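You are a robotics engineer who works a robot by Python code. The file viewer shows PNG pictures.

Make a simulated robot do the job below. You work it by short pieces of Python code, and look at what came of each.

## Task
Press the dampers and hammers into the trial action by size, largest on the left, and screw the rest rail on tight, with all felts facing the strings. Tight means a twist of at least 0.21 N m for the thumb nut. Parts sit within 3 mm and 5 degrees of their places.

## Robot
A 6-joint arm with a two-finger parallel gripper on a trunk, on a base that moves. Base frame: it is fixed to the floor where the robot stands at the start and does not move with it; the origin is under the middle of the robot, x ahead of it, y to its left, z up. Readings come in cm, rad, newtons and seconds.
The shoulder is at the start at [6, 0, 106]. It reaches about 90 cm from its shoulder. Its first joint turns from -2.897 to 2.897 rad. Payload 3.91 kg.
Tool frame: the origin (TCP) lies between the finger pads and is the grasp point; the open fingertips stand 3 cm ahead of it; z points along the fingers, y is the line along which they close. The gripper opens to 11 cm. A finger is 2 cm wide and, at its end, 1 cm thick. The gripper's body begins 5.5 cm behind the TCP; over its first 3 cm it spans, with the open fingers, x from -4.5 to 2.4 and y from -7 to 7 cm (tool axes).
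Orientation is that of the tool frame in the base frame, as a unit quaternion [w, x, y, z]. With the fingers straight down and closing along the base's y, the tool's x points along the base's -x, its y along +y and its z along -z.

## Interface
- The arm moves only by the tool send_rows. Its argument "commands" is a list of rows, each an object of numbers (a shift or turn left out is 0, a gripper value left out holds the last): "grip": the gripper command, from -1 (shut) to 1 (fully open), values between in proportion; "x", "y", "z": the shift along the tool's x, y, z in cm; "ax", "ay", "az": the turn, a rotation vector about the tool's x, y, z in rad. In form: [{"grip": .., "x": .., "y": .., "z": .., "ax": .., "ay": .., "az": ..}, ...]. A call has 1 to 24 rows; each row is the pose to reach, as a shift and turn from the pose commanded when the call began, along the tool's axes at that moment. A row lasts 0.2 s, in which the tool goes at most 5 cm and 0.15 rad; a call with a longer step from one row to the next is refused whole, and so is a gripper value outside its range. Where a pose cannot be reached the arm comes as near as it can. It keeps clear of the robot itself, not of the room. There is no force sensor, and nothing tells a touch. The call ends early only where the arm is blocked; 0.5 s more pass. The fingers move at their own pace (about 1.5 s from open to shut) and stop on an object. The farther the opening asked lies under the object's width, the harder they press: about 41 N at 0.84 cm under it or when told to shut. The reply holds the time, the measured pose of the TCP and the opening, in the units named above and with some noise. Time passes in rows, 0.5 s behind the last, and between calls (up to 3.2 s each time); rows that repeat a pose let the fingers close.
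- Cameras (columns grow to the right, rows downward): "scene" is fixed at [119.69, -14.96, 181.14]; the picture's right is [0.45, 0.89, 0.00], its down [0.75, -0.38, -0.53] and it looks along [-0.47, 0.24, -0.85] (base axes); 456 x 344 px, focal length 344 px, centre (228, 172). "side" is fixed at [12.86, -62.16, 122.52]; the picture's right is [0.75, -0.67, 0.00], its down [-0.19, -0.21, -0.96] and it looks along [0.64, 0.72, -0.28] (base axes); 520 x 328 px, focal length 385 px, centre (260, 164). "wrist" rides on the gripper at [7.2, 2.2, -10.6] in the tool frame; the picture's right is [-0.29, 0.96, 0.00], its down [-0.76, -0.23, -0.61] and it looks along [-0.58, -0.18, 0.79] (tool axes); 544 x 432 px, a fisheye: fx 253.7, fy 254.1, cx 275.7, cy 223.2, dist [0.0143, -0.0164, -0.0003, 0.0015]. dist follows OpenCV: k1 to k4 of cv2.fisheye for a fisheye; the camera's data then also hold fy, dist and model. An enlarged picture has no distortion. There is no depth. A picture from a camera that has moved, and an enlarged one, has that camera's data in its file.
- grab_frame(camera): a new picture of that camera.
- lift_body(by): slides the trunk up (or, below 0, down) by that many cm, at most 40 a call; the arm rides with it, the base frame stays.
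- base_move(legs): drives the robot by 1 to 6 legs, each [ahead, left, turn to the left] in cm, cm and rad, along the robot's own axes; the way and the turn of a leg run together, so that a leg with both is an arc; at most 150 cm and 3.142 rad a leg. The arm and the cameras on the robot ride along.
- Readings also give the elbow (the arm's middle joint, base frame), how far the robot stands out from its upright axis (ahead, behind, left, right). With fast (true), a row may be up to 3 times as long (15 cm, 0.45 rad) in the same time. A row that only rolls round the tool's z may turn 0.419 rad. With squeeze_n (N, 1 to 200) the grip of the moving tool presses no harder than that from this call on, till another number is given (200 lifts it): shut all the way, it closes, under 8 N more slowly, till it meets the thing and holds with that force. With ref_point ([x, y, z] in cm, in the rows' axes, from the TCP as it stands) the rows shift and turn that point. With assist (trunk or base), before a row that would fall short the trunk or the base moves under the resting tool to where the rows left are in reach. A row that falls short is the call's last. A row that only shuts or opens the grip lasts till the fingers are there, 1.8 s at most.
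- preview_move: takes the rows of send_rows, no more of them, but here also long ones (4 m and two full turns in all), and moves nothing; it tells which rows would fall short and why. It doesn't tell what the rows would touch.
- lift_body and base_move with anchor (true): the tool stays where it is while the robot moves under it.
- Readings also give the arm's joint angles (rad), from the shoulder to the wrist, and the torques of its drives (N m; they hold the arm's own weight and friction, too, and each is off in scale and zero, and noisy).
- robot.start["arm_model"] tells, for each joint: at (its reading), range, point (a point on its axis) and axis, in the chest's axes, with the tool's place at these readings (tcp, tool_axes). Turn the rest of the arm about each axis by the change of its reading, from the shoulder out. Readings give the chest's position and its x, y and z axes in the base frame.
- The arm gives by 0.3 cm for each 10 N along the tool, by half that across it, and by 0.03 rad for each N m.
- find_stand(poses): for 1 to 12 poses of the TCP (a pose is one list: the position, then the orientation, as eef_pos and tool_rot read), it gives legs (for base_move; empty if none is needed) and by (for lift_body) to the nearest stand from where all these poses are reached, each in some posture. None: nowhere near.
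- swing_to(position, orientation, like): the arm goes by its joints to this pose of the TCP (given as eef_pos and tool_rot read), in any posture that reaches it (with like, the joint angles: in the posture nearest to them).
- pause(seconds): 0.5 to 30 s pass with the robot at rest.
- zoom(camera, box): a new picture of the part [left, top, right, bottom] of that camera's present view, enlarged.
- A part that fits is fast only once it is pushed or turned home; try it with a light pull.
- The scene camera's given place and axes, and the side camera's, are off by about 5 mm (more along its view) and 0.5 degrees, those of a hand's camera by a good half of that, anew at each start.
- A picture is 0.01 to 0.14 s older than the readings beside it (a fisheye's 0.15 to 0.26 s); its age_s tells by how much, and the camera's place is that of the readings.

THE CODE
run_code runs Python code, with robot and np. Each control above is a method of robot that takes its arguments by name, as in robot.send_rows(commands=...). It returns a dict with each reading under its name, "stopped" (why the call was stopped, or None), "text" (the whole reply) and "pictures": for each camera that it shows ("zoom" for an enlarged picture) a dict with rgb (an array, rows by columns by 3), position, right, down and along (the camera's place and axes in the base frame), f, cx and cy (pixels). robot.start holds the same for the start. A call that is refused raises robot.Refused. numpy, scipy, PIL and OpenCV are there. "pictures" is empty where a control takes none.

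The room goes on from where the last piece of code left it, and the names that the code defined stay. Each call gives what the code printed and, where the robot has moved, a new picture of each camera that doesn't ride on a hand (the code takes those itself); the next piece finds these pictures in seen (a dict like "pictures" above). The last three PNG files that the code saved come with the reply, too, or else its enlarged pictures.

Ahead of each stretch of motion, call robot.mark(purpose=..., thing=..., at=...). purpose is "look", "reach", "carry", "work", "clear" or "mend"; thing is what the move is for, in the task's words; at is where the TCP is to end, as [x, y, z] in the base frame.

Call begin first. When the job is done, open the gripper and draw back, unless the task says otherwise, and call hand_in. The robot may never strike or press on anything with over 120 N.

Request:
begin()

```text
The code runs in /workdir/runs/start0.
t: 0.0
eef_pos: [34.2, -20.21, 121.08]
tool_rot: [0.0, 0.0, 1.0, 0.0]
finger_gap: 11.02
joint angles: [0.621, 0.108, 0.0, 1.398, 0.0, 1.634, -0.62]
joint torques: [-0.63, -9.32, 0.13, -7.38, -0.16, 0.08, 0.05]
elbow: [6.77, -0.63, 142.27]
trunk travel left (down, up): [-50.0, 9.0]
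robot x, y, heading: [-0.1, -0.03, 0.007]
stands out: [39.6, 29.6, 29.6, 29.6]
chest position: [0.01, 0.06, 106.01]
chest axes: [[1.0, 0.0, -0.0002], [0.0, 1.0, -0.0001], [0.0002, 0.0001, 1.0]]
at 0 s; pictures: scene, side
```

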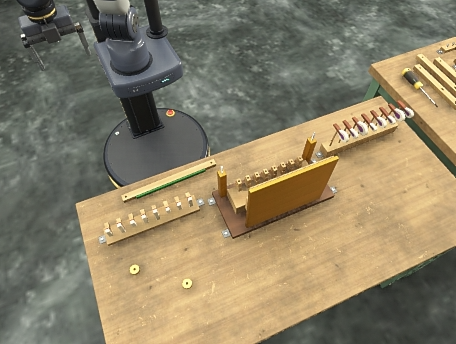

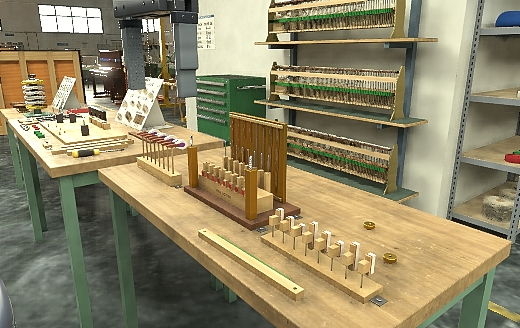

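```python
import json
print(robot.start.keys())
for k,v in robot.start.items():
    if k not in('pictures',): print(k, v)
print(robot.start['pictures'].keys())
for c,p in robot.start['pictures'].items():
    print(c,{k:v for k,v in p.items() if k!='rgb'})
from PIL import Image
def zoom(cam,box,name=None):
    r=robot.zoom(camera=cam,box=box)
    p=r['pictures']['zoom']
    if name: Image.fromarray(p['rgb']).save(name)
    return p
z1=zoom('scene',[200,120,350,245],'a.png')
z2=zoom('side',[170,100,310,240],'b.png')
print(z1['rgb'].shape,{k:v for k,v in z1.items() if k!='rgb'})
```

```text
dict_keys(['stopped', 'text', 't', 'eef_pos', 'tool_rot', 'finger_gap', 'joint angles', 'joint torques', 'elbow', 'trunk travel left (down, up)', 'robot x, y, heading', 'stands out', 'chest position', 'chest axes', 'pictures', 'arm_model'])
stopped None
text t: 0.0
eef_pos: [34.2, -20.21, 121.08]
tool_rot: [0.0, 0.0, 1.0, 0.0]
finger_gap: 11.02
joint angles: [0.621, 0.108, 0.0, 1.398, 0.0, 1.634, -0.62]
joint torques: [-0.63, -9.32, 0.13, -7.38, -0.16, 0.08, 0.05]
elbow: [6.77, -0.63, 142.27]
trunk travel left (down, up): [-50.0, 9.0]
robot x, y, heading: [-0.1, -0.03, 0.007]
stands out: [39.6, 29.6, 29.6, 29.6]
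chest position: [0.01, 0.06, 106.01]
chest axes: [[1.0, 0.0, -0.0002], [0.0, 1.0, -0.0001], [0.0002, 0.0001, 1.0]]
t 0.0
eef_pos [34.2, -20.21, 121.08]
tool_rot [0.0, 0.0, 1.0, 0.0]
finger_gap 11.02
joint angles [0.621, 0.108, 0.0, 1.398, 0.0, 1.634, -0.62]
joint torques [-0.63, -9.32, 0.13, -7.38, -0.16, 0.08, 0.05]
elbow [6.77, -0.63, 142.27]
trunk travel left (down, up) [-50.0, 9.0]
robot x, y, heading [-0.1, -0.03, 0.007]
stands out [39.6, 29.6, 29.6, 29.6]
chest position [0.01, 0.06, 106.01]
chest axes [[1.0, 0.0, -0.0002], [0.0, 1.0, -0.0001], [0.0002, 0.0001, 1.0]]
arm_model {'at': [0.62046, 0.10891, 0.0, 1.39818, 0.0, 1.6345, -0.62046], 'range': [[-2.86234, 2.86234], [-1.46608, 2.05949], [0.0, 0.0], [0.03491, 2.6529], [-2.86234, 2.86234], [-2.00713, 2.00713], [-3.00197, 3.00197]], 'point': [[5.98, -0.01, -16.55], [5.98, -0.01, 0.02], [6.95, -0.7, 10.87], [6.77, -0.58, 36.53], [15.65, -6.93, 34.22], [34.2, -20.19, 35.67], [34.21, -20.19, 28.67]], 'axis': [[0.0002, 0.0001, -1.0], [0.5814, 0.8136, 0.0002], [0.0, 0.0, 0.0], [0.5814, 0.8136, 0.0002], [0.8119, -0.5803, 0.0637], [0.5814, 0.8136, 0.0001], [0.0001, 0.0001, -1.0]], 'slides': [False, False, False, False, False, False, False], 'tcp': [34.21, -20.19, 15.17], 'tool_axes': [[-1.0, 0.0001, -0.0001], [0.0001, 1.0, 0.0001], [0.0001, 0.0001, -1.0]]}
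dict_keys(['scene', 'wrist', 'side'])
scene {'position': array([119.69, -14.96, 181.14]), 'right': array([0.4542, 0.8909, 0.    ]), 'down': array([ 0.7544, -0.3846, -0.532 ]), 'along': array([-0.474 ,  0.2416, -0.8467]), 'f': 343.7, 'cx': 228.0, 'cy': 172.0, 'age_s': 0.072}
wrist {'position': array([ 27.07, -18.07, 131.76]), 'right': array([2.906e-01, 9.569e-01, 5.000e-04]), 'down': array([ 0.7603, -0.2313,  0.607 ]), 'along': array([ 0.5809, -0.1761, -0.7946]), 'f': 253.7, 'cx': 275.7, 'cy': 223.2, 'fy': 254.1, 'dist': array([ 0.0143, -0.0164, -0.0003,  0.0015]), 'model': 'fisheye', 'age_s': 0.158}
side {'position': array([ 12.86, -62.16, 122.52]), 'right': array([ 0.7452, -0.6668,  0.    ]), 'down': array([-0.1874, -0.2094, -0.9597]), 'along': array([ 0.64  ,  0.7152, -0.281 ]), 'f': 384.7, 'cx': 260.0, 'cy': 164.0, 'age_s': 0.049}
(344, 456, 3) {'position': array([119.69, -14.96, 181.14]), 'right': array([0.4542, 0.8909, 0.    ]), 'down': array([ 0.7544, -0.3846, -0.532 ]), 'along': array([-0.474 ,  0.2416, -0.8467]), 'f': 945.8, 'cx': 98.7, 'cy': 143.1, 'age_s': 0.072}
at 0 s; pictures: a.png, b.png
```

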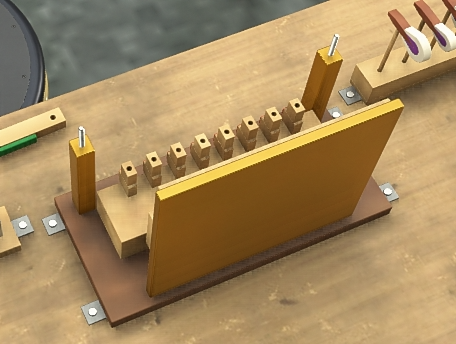

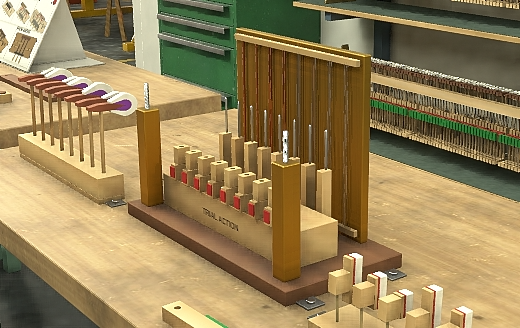

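```python
def up(p,name,s=2):
    im=Image.fromarray(p['rgb']); im=im.resize((im.width*s,im.height*s),Image.LANCZOS); im.save(name)
z=zoom('scene',[90,150,220,250]);up(z,'a.png')
z=zoom('scene',[315,90,425,170]);up(z,'b.png')
z=zoom('side',[250,195,410,310]);up(z,'c.png')
```

```text
at 0 s; pictures: a.png, b.png, c.png
```

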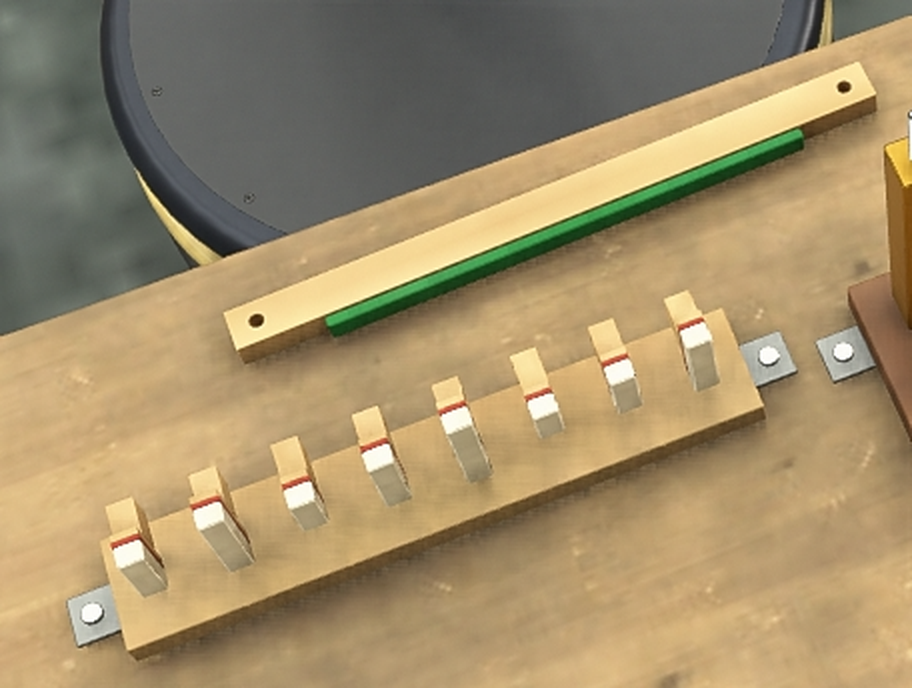

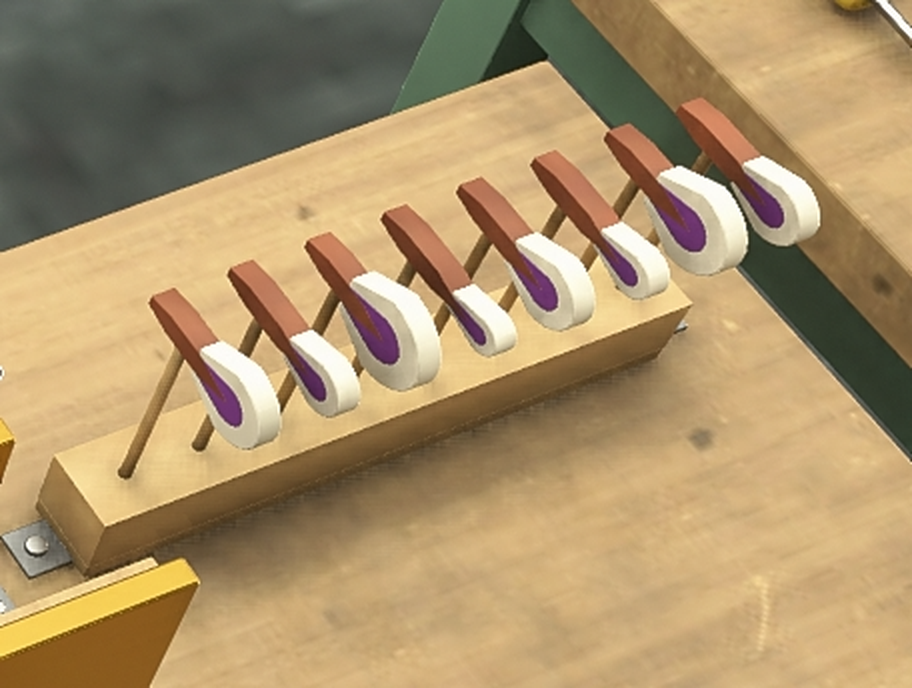

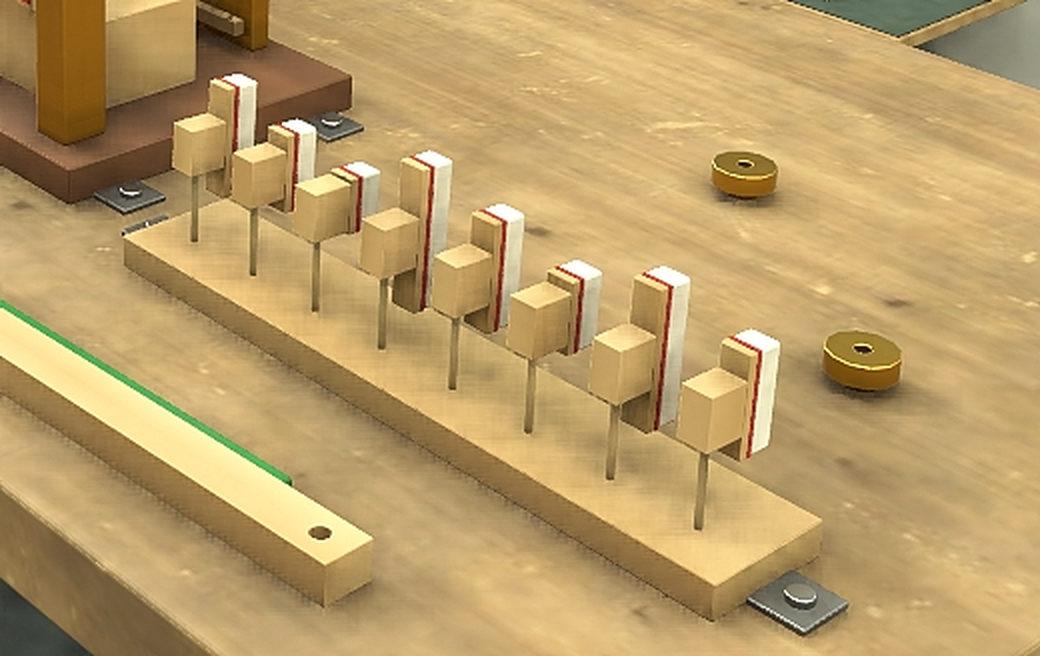

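```python
z=zoom('side',[195,135,285,195]);up(z,'a.png')
z=zoom('side',[120,120,210,190]);up(z,'b.png')
w=robot.grab_frame(camera='wrist')['pictures']['wrist'];up(w,'c.png')
```

```text
at 0 s; pictures: a.png, b.png, c.png
```

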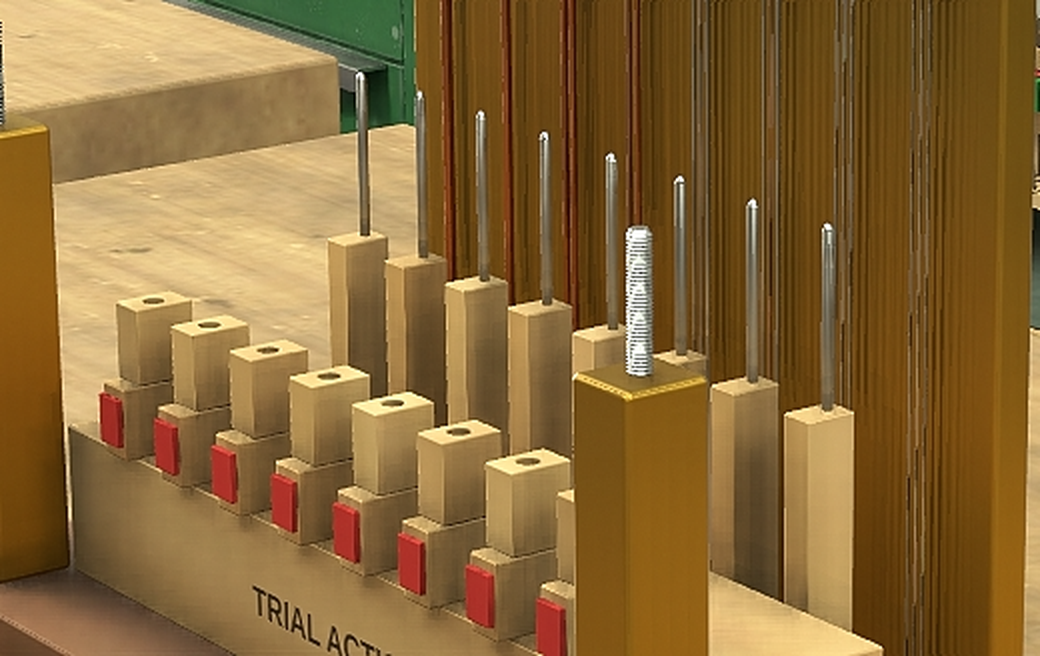

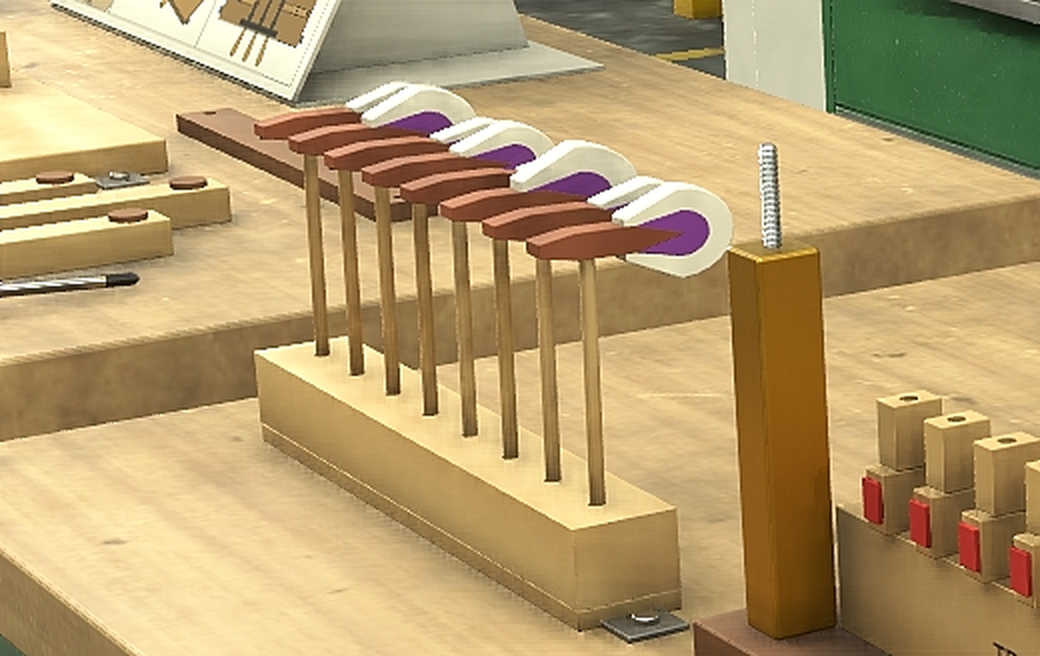

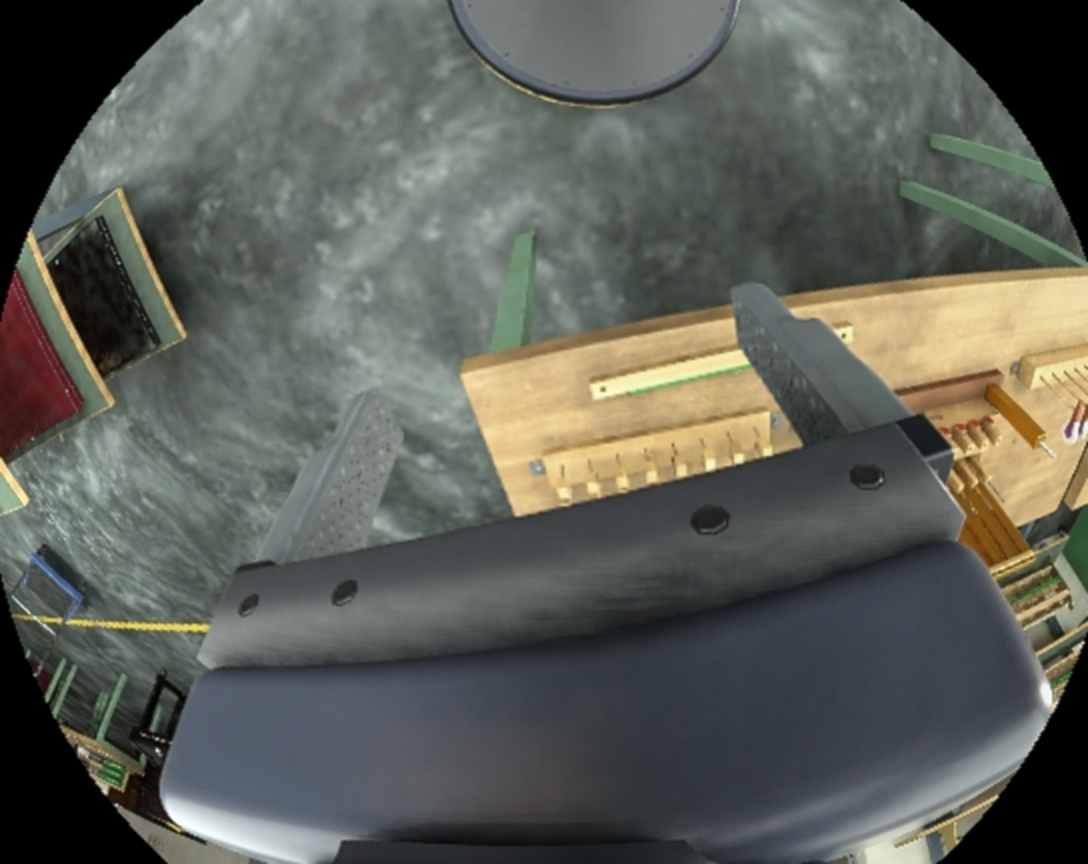

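```python
import cv2, time
def camd(p): return {k:(np.array(v,float) if isinstance(v,(list,np.ndarray)) and k!='rgb' else v) for k,v in p.items() if k!='rgb'}
t0=time.time()
p=zoom('scene',[200,150,276,207.333])
print(time.time()-t0,p['rgb'].shape,camd(p))
p=zoom('side',[200,150,286.667,204.667])
print(time.time()-t0,p['rgb'].shape,camd(p))
p=zoom('wrist',[230,160,320.667,232])
print(time.time()-t0,p['rgb'].shape,camd(p))
up(p,'a.png')
print(robot.start['pictures']['scene']['f'], robot.start['pictures']['scene']['position'].dtype)
import os; print(os.getcwd(), os.listdir('.'))
```

```text
0.5998551845550537 (344, 456, 3) {'position': array([119.69, -14.96, 181.14]), 'right': array([0.4542, 0.8909, 0.    ]), 'down': array([ 0.7544, -0.3846, -0.532 ]), 'along': array([-0.474 ,  0.2416, -0.8467]), 'f': 2062.0, 'cx': 168.0, 'cy': 132.1, 'age_s': 0.072}
0.9963595867156982 (328, 520, 3) {'position': array([ 12.86, -62.16, 122.52]), 'right': array([ 0.7452, -0.6668,  0.    ]), 'down': array([-0.1874, -0.2094, -0.9597]), 'along': array([ 0.64  ,  0.7152, -0.281 ]), 'f': 2306.5, 'cx': 359.8, 'cy': 83.9, 'age_s': 0.049}
1.9315495491027832 (544, 544, 3) {'position': array([ 27.07, -18.07, 131.76]), 'right': array([2.906e-01, 9.569e-01, 5.000e-04]), 'down': array([ 0.7603, -0.2313,  0.607 ]), 'along': array([ 0.5809, -0.1761, -0.7946]), 'f': 1475.9, 'cx': 273.7, 'cy': 435.4, 'age_s': 0.158}
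343.7 float64
/workdir/runs/start0 ['now.json', '.link', '.new', 'a.png', '.mark', 'c.png', '.shown', 'printed.txt', 'pics', 'b.png']
at 0 s; pictures: a.png
```

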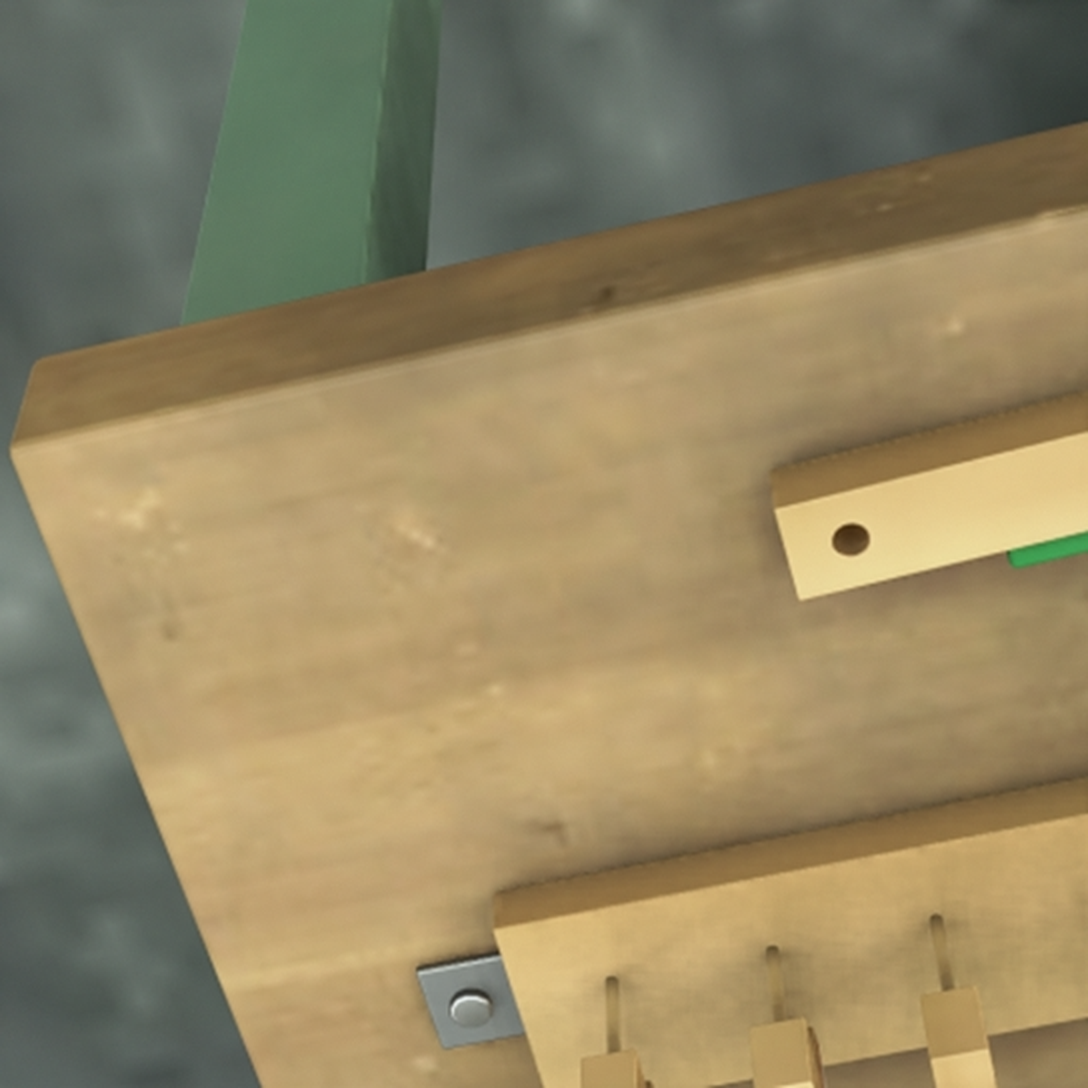

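```python
lib=r'''
import numpy as np, cv2, pickle
from PIL import Image, ImageDraw
from scipy.spatial.transform import Rotation as Rot
SZ={'scene':(456,344),'side':(520,328)}
def camd(p): return {k:(np.array(v,float) if isinstance(v,(list,np.ndarray)) else v) for k,v in p.items() if k!='rgb'}
def mosaic(robot,cam,box,S=6):
    """pinhole mosaic at S times; returns dict with rgb,f,cx,cy (continuous px coords, pixel centre at +0.5)"""
    W,H=SZ[cam]; base=robot.start['pictures'][cam]
    l,t,r,b=box; ow,oh=int((r-l)*S),int((b-t)*S)
    F=base['f']*S; CX=(base['cx']-l)*S; CY=(base['cy']-t)*S
    acc=np.zeros((oh,ow,3)); wt=np.zeros((oh,ow))
    tw,th=W/S,H/S
    nx=int(np.ceil((r-l-2)/(tw-2)-1e-6)); ny=int(np.ceil((b-t-2)/(th-2)-1e-6))
    xs=np.linspace(l,r-tw,nx) if nx>1 else [(l+r-tw)/2]
    ys=np.linspace(t,b-th,ny) if ny>1 else [(t+b-th)/2]
    for y in ys:
        for x in xs:
            p=robot.zoom(camera=cam,box=[float(x),float(y),float(x+tw),float(y+th)])['pictures']['zoom']
            s=F/p['f']
            M=np.array([[s,0,CX-s*p['cx']+0.5*s-0.5],[0,s,CY-s*p['cy']+0.5*s-0.5]])
            im=cv2.warpAffine(p['rgb'].astype(np.float32),M,(ow,oh),flags=cv2.INTER_CUBIC,borderMode=cv2.BORDER_REPLICATE)
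            m=np.zeros(p['rgb'].shape[:2],np.float32); m[:]=0.001; m[2:-2,2:-2]=1
            m=cv2.warpAffine(m,M,(ow,oh))
            acc+=im*m[...,None]; wt+=m
    out=camd(p); out.update(f=F,cx=CX,cy=CY,rgb=np.clip(acc/np.maximum(wt,1e-6)[...,None],0,255).astype(np.uint8))
    return out
def Rc(c):
    R=np.array([c['right'],c['down'],c['along']],float).T
    u,_,vt=np.linalg.svd(R); return u@vt
def proj(c,P):
    P=np.asarray(P,float); q=(P-c['position'])@Rc(c)
    return np.stack([c['cx']+c['f']*q[...,0]/q[...,2],c['cy']+c['f']*q[...,1]/q[...,2]],-1)
def ray(c,uv):
    d=Rc(c)@np.array([(uv[0]-c['cx'])/c['f'],(uv[1]-c['cy'])/c['f'],1.]); return d/np.linalg.norm(d)
def onz(c,uv,z):
    d=ray(c,uv); return c['position']+d*(z-c['position'][2])/d[2]
def onplane(c,uv,p0,n):
    d=ray(c,uv); return c['position']+d*((np.asarray(p0)-c['position'])@n)/(d@n)
def tri(obs):
    A=np.zeros((3,3));b=np.zeros(3)
    for c,uv in obs:
        d=ray(c,uv);M=np.eye(3)-np.outer(d,d);A+=M;b+=M@c['position']
    P=np.linalg.solve(A,b)
    e=[np.linalg.norm(np.cross(ray(c,uv),P-c['position'])) for c,uv in obs]
    return P,np.array(e)
def show(c,box=None,name='a.png',s=None,grid=50,pts=None,lines=None,gain=1.0):
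    rgb=c['rgb'] if isinstance(c,dict) else c
    if box is None: box=[0,0,rgb.shape[1],rgb.shape[0]]
    l,t,r,b=[int(round(v)) for v in box]
    if s is None: s=min(1100/(r-l),1000/(b-t))
    if gain!=1.0: rgb=np.clip(rgb*gain,0,255).astype(np.uint8)
    im=Image.fromarray(rgb).crop((l,t,r,b)).resize((int(round((r-l)*s)),int(round((b-t)*s))),Image.BICUBIC)
    d=ImageDraw.Draw(im)
    if grid:
        for x in range(-(-l//grid)*grid,r,grid):
            d.line([((x-l)*s,0),((x-l)*s,8)],fill=(0,255,255)); d.text(((x-l)*s+2,8),str(x),fill=(0,255,255))
        for y in range(-(-t//grid)*grid,b,grid):
            d.line([(0,(y-t)*s),(8,(y-t)*s)],fill=(0,255,255)); d.text((10,(y-t)*s-4),str(y),fill=(0,255,255))
    if lines is not None:
        for L in lines:
            d.line([((u-l)*s,(v-t)*s) for u,v in L],fill=(0,255,0))
    if pts is not None:
        for u,v in np.reshape(pts,(-1,2)):
            x,y=(u-l)*s,(v-t)*s
            d.line([(x-4,y),(x+4,y)],fill=(0,0,255)); d.line([(x,y-4),(x,y+4)],fill=(0,0,255))
    if name: im.save(name)
    return im
'''
open('lib.py','w').write(lib); exec(lib)
t0=time.time()
SC=mosaic(robot,'scene',[70,80,430,300]); SD=mosaic(robot,'side',[90,100,420,315])
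print(time.time()-t0, SC['rgb'].shape, SD['rgb'].shape)
pickle.dump((SC,SD),open('m0.pkl','wb'))
show(SC,[780,270,1680,970],'a.png',s=1.25,grid=100)
show(SD,[500,50,1300,850],'b.png',s=1.25,grid=100)
```

```text
52.65403485298157 (1320, 2160, 3) (1290, 1980, 3)
at 0 s; pictures: a.png, b.png
```

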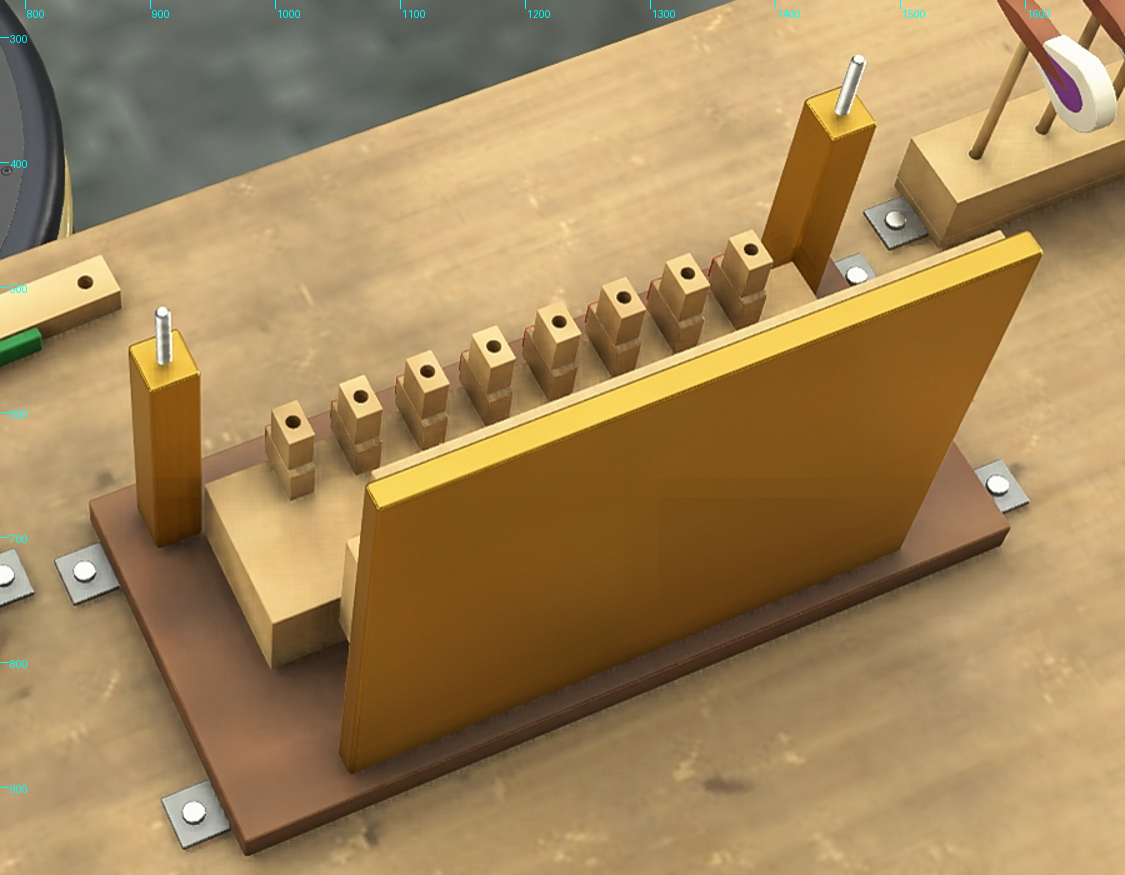

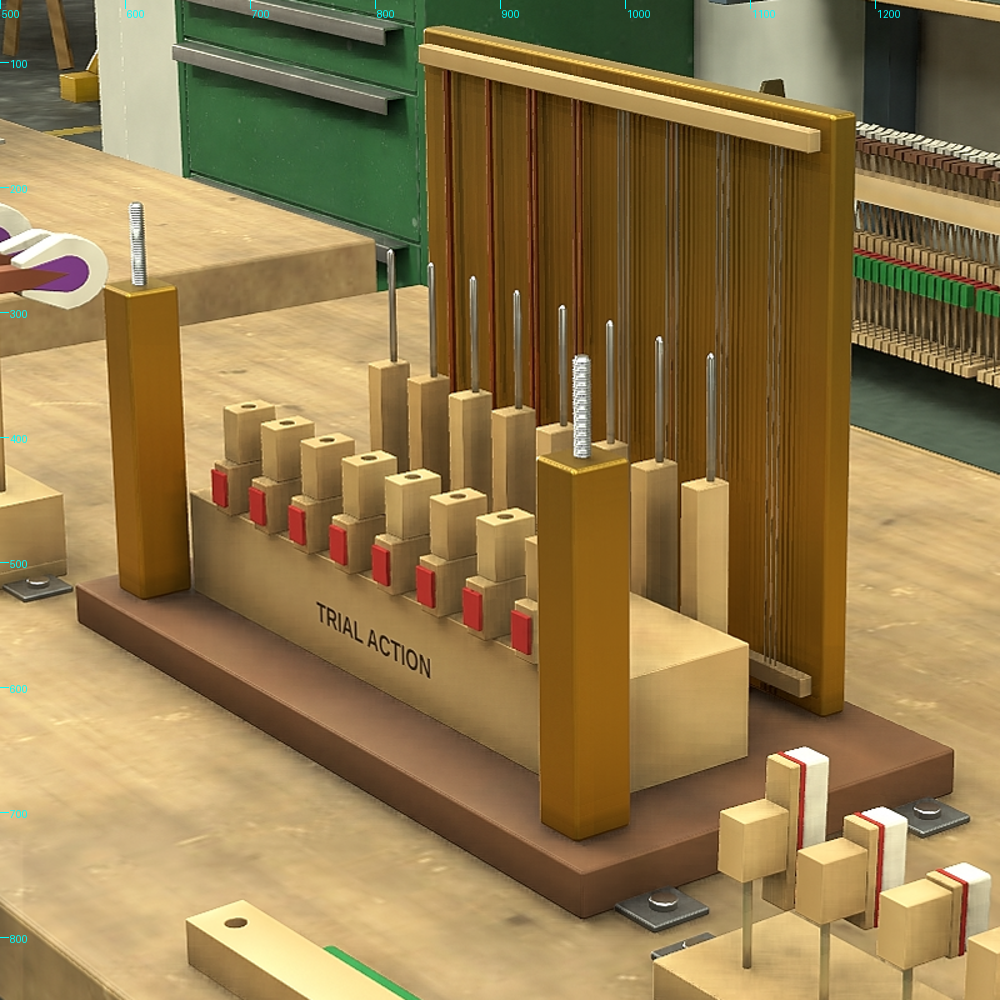

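```python
a=lambda x,y:(780+x/1.25,270+y/1.25)
b=lambda x,y:(500+x/1.25,50+y/1.25)
def blob(c,uv,r=9,dark=True,frac=0.5):
    g=c['rgb'].astype(float).mean(2); u,v=int(uv[0]),int(uv[1])
    P=g[v-r:v+r+1,u-r:u+r+1]
    P=-P if dark else P
    from scipy import ndimage as ni
    pk=P[r-1:r+2,r-1:r+2].mean(); bg=np.percentile(P,25)
    th=bg+(pk-bg)*frac
    lab,n=ni.label(P>th); m=lab==lab[r,r]
    m=ni.binary_fill_holes(m)
    md=ni.binary_dilation(m)
    w=np.clip((P-bg)/(pk-bg)*2-0.5,0,1)*md; w[ni.binary_erosion(m)]=1
    yy,xx=np.mgrid[-r:r+1,-r:r+1]
    return np.array([u+0.5+(w*xx).sum()/w.sum(),v+0.5+(w*yy).sum()/w.sum()]),w.sum()
hs=[(751,249),(687,273),(623,297),(559,322),(493,347),(427,372),(361,396),(293,421)]
hd=[(249,406),(287,422),(328,439),(370,458),(414,476),(458,496),(506,516)]
HS=[blob(SC,a(*h)) for h in hs]; HD=[blob(SD,b(*h)) for h in hd]
for i in range(7):
    print(i,HS[i],HD[i],*[np.round(x,2) for x in tri([(SC,HS[i][0]),(SD,HD[i][0])])])
pairs={'studR':((163,311),(581,357)),'studL':((858,60),(136,204)),'baseNR':((90,503),(583,873)),'baseFR':((246,840),(953,750)),'scrNR':((85,571),(663,899)),'scrFR':((194,812),(926,807)),'scrH':((895,219),(37,580)),'railL':((85,282),(237,922)),
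'boardTRF':((376,509),(854,115)),'boardTRN':((366,486),(835,119)),'boardTLN':((1031,232),(425,30)),'blockFR':((272,625),(748,646)),'postRtopNR':((129,346),(578,473)),'postRtopFR':((153,392),(630,461))}
for k,(s,d) in pairs.items(): print(k,*[np.round(x,2) for x in tri([(SC,a(*s)),(SD,b(*d))])])
show(SC,[150,450,900,1020],'a.png',s=1.5,grid=100)
show(SD,[1000,600,1750,1250],'b.png',s=1.5,grid=100)
show(SC,[1450,70,2100,530],'c.png',s=1.75,grid=100)
```

```text
0 (array([1380.81405144,  469.69784096]), np.float64(84.9298597194389)) (array([698.95213444, 375.27645164]), np.float64(30.04179498460185)) [75.42 33.14 90.43] [0.76 0.76]
1 (array([1330.31801715,  488.72571587]), np.float64(85.92250922509226)) (array([729.65129046, 388.43768569]), np.float64(32.94212765957447)) [75.21 30.11 90.42] [0.74 0.74]
2 (array([1279.1514142 ,  508.03853208]), np.float64(89.40114025085518)) (array([761.84490243, 402.12030325]), np.float64(32.50382695507488)) [75.   27.08 90.42] [0.72 0.72]
3 (array([1227.39230719,  527.45433375]), np.float64(89.45961331901181)) (array([795.19115378, 416.48746387]), np.float64(34.38841463414634)) [74.79 24.04 90.41] [0.71 0.71]
4 (array([1175.06366959,  547.20385986]), np.float64(92.32002575660013)) (array([830.32023807, 431.51840652]), np.float64(40.0802594244021)) [74.58 21.   90.4 ] [0.7 0.7]
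5 (array([1122.07731229,  567.15134903]), np.float64(94.37403598971721)) (array([866.53803925, 447.03929212]), np.float64(41.55047485051002)) [74.36 17.97 90.39] [0.68 0.68]
6 (array([1068.65813129,  587.28758123]), np.float64(95.64906832298136)) (array([904.4067823 , 463.31251739]), np.float64(45.847711927982)) [74.15 14.94 90.38] [0.66 0.66]
studR [71.38  7.42 98.31] [0.63 0.63]
studL [73.55 37.9  98.39] [0.78 0.78]
baseNR [69.   4.7 81.6] [0.61 0.61]
baseFR [85.87  3.63 81.5 ] [0.56 0.56]
scrNR [71.31  3.29 80.4 ] [0.58 0.58]
scrFR [83.37  2.54 80.33] [0.52 0.52]
scrH [72.18 45.51 80.5 ] [0.8 0.8]
railL [58.5   9.48 81.6 ] [0.7 0.7]
boardTRF [ 85.27   8.65 104.36] [0.55 0.55]
boardTRN [ 84.36   8.75 104.34] [0.59 0.59]
boardTLN [ 86.3   35.02 104.47] [0.74 0.74]
blockFR [79.67  8.02 85.91] [0.57 0.57]
postRtopNR [70.25  6.38 94.86] [0.7 0.7]
postRtopFR [72.5   6.33 94.78] [0.66 0.66]
at 0 s; pictures: a.png, b.png, c.png
```

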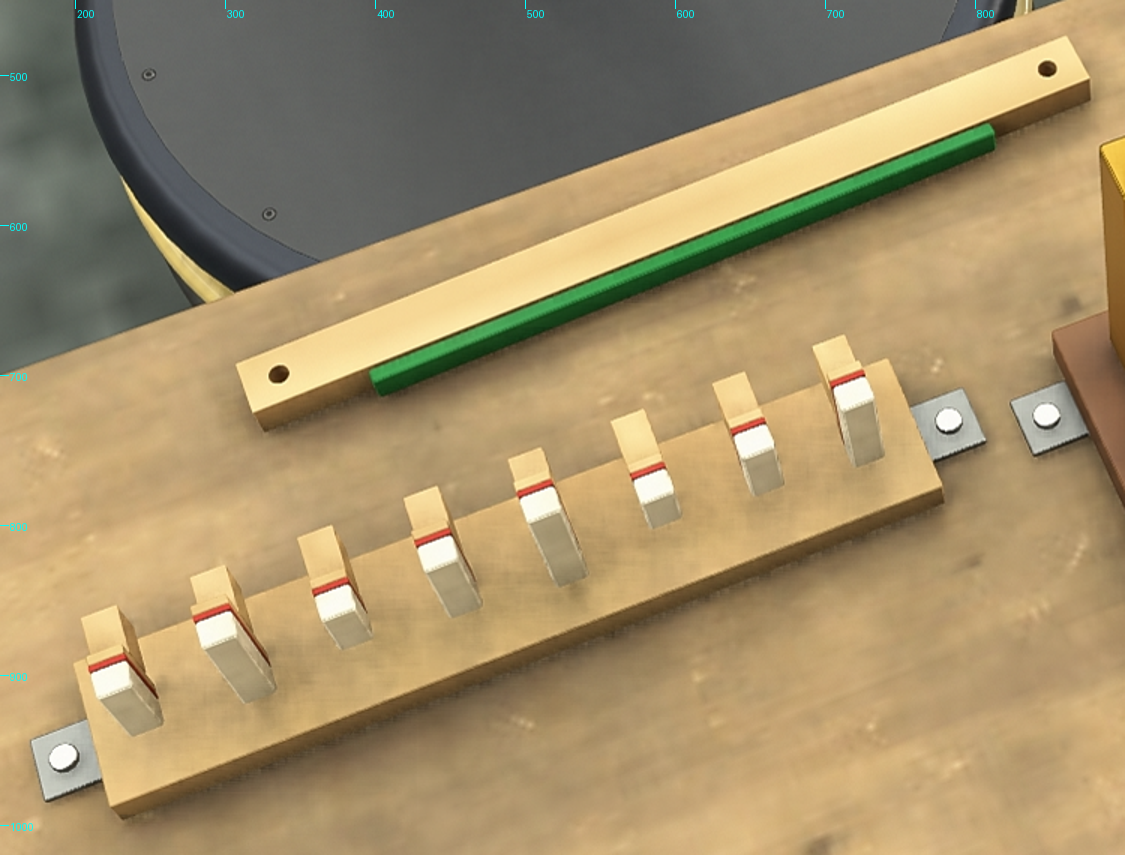

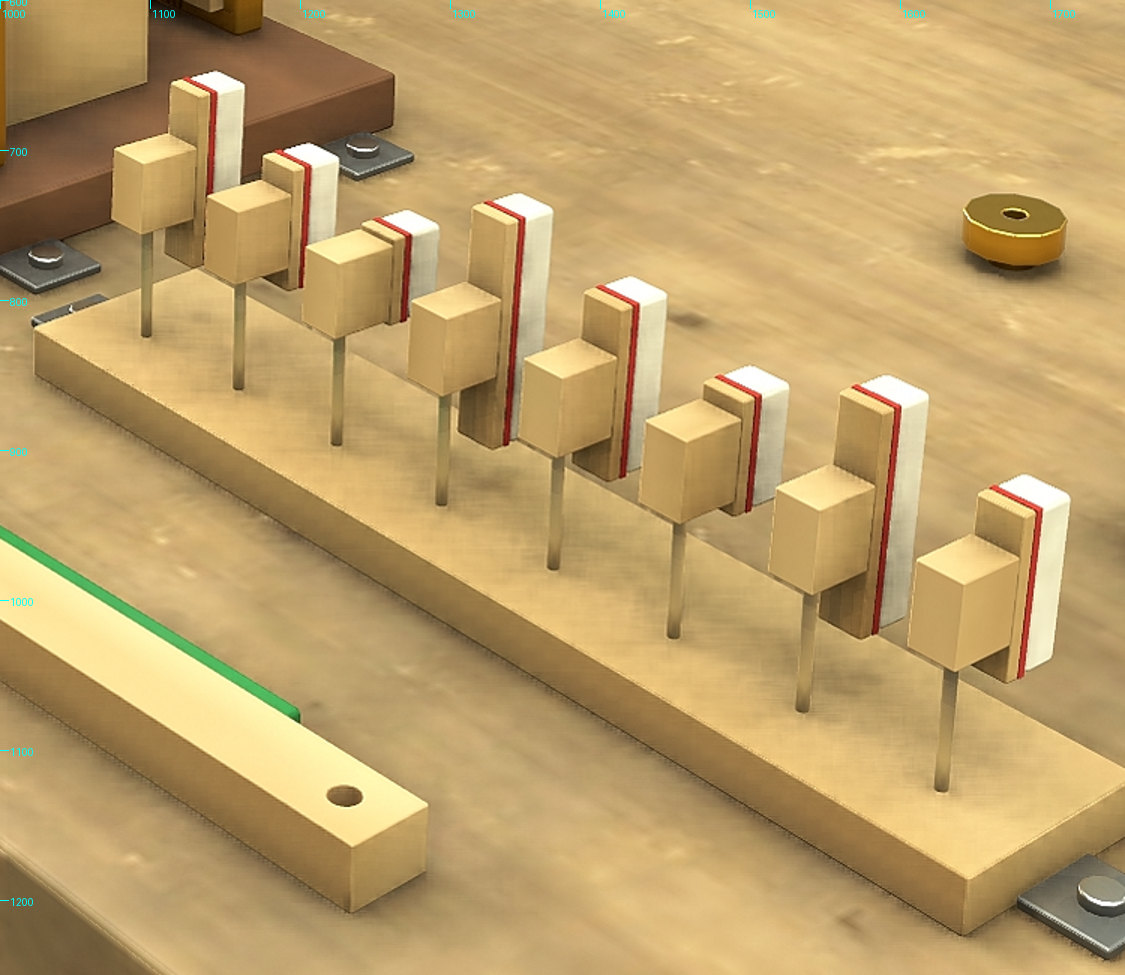

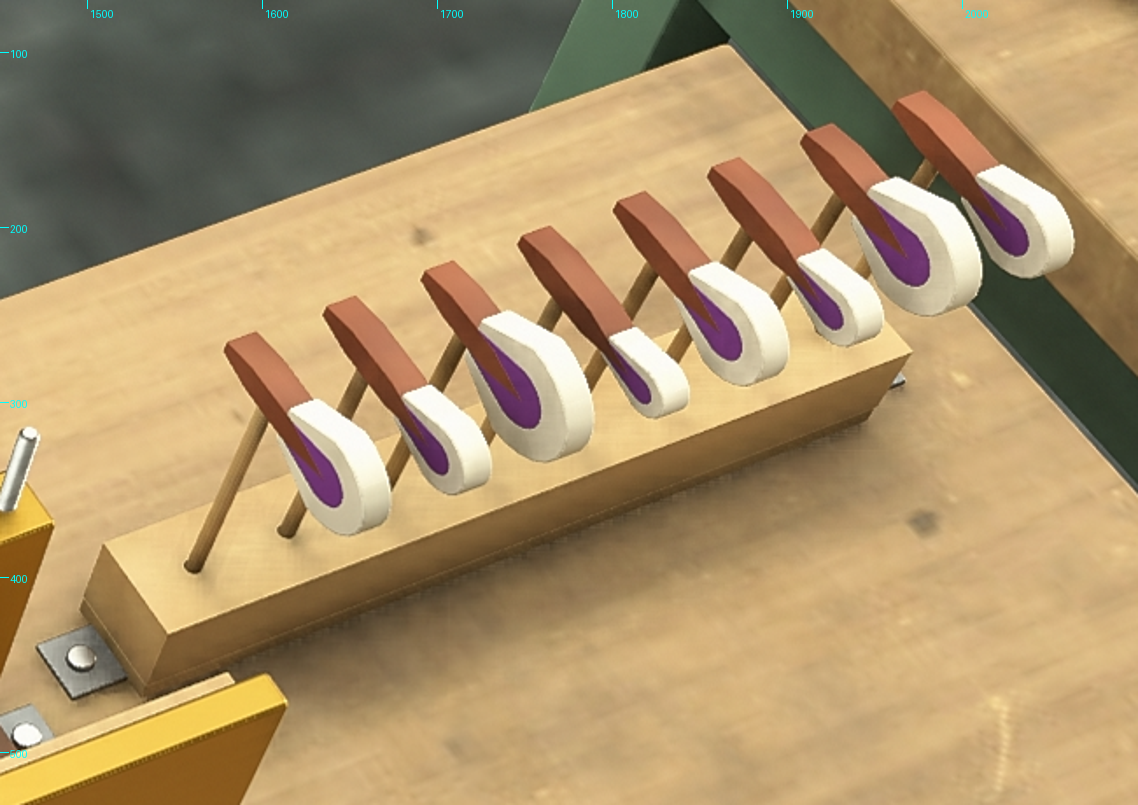

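```python
GD=mosaic(robot,'side',[105,0,215,108],S=6)
GS=mosaic(robot,'scene',[5,0,81,76],S=6)
tips=np.array([[34.2,-20.21+s*5.51,121.08-3] for s in(-1,1)]+[[34.2,-20.21,121.08]])
show(GD,None,'a.png',grid=50,pts=proj(GD,tips))
show(GS,None,'b.png',grid=50,pts=proj(GS,tips))
p=zoom('wrist',[100,100,480,340]); show(p,None,'c.png',s=2); print(camd(p))
```

```text
{'position': array([ 27.07, -18.07, 131.76]), 'right': array([2.906e-01, 9.569e-01, 5.000e-04]), 'down': array([ 0.7603, -0.2313,  0.607 ]), 'along': array([ 0.5809, -0.1761, -0.7946]), 'f': 260.0, 'cx': 239.2, 'cy': 277.8, 'age_s': 0.158}
at 0 s; pictures: a.png, b.png, c.png
```

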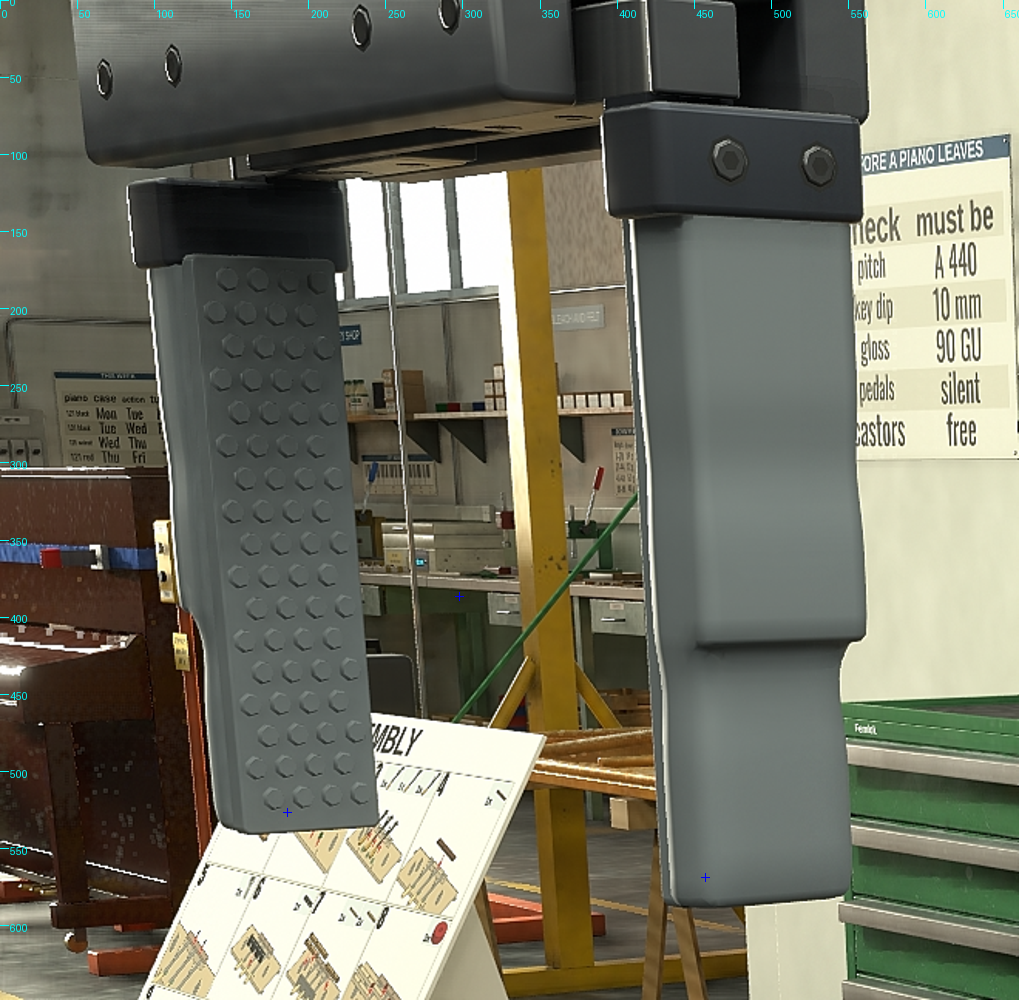

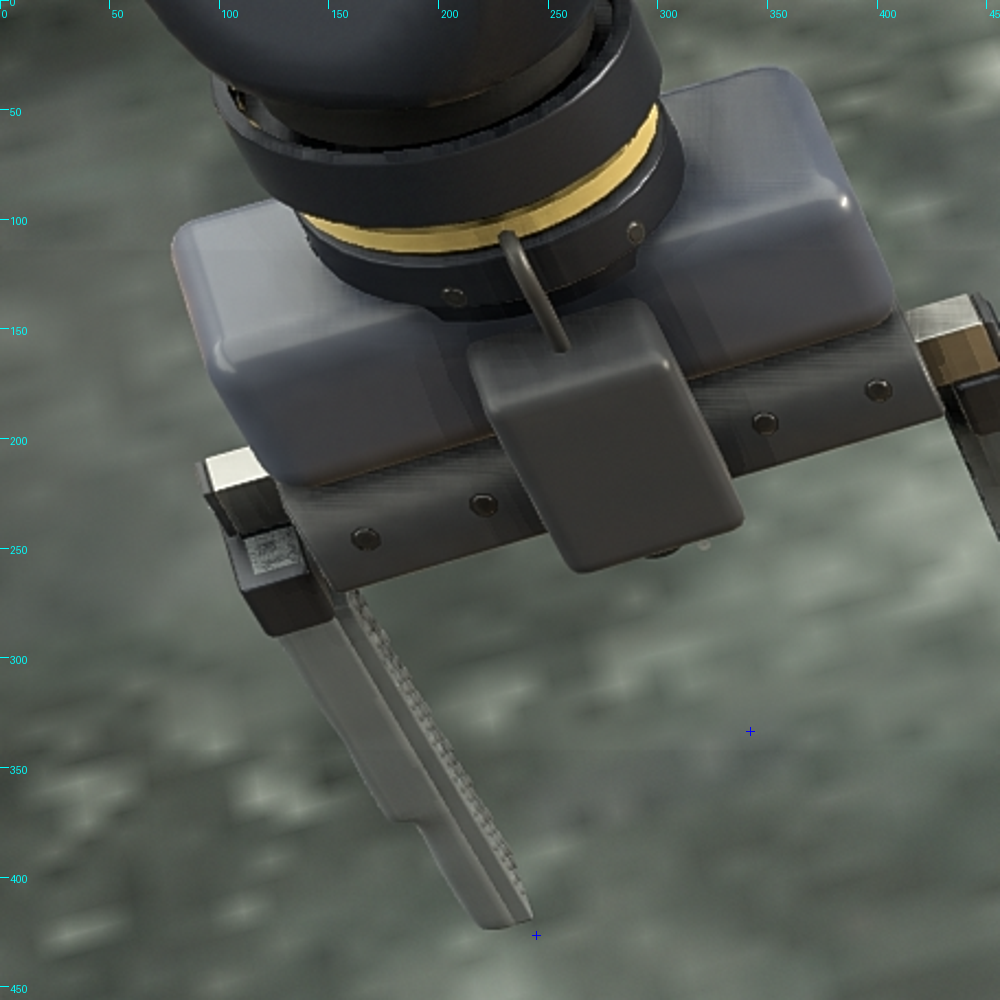

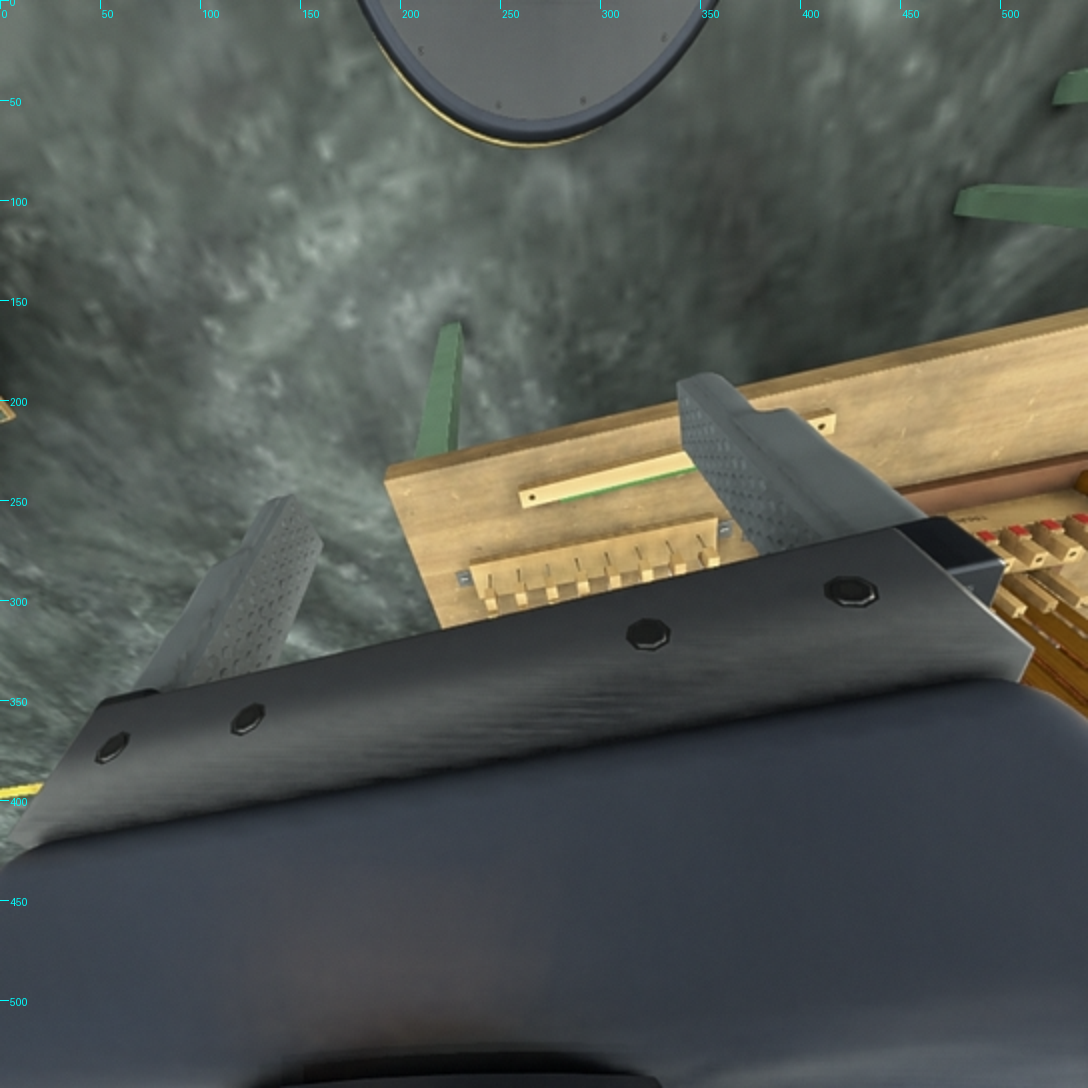

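```python
PO=mosaic(robot,'side',[100,72,187,135],S=6)
show(PO,None,'a.png',grid=50)
show(SC,[300,1050,800,1300],'b.png',grid=50)
show(SD,[1600,690,1900,1020],'c.png',grid=50)
```

```text
at 0 s; pictures: a.png, b.png, c.png
```

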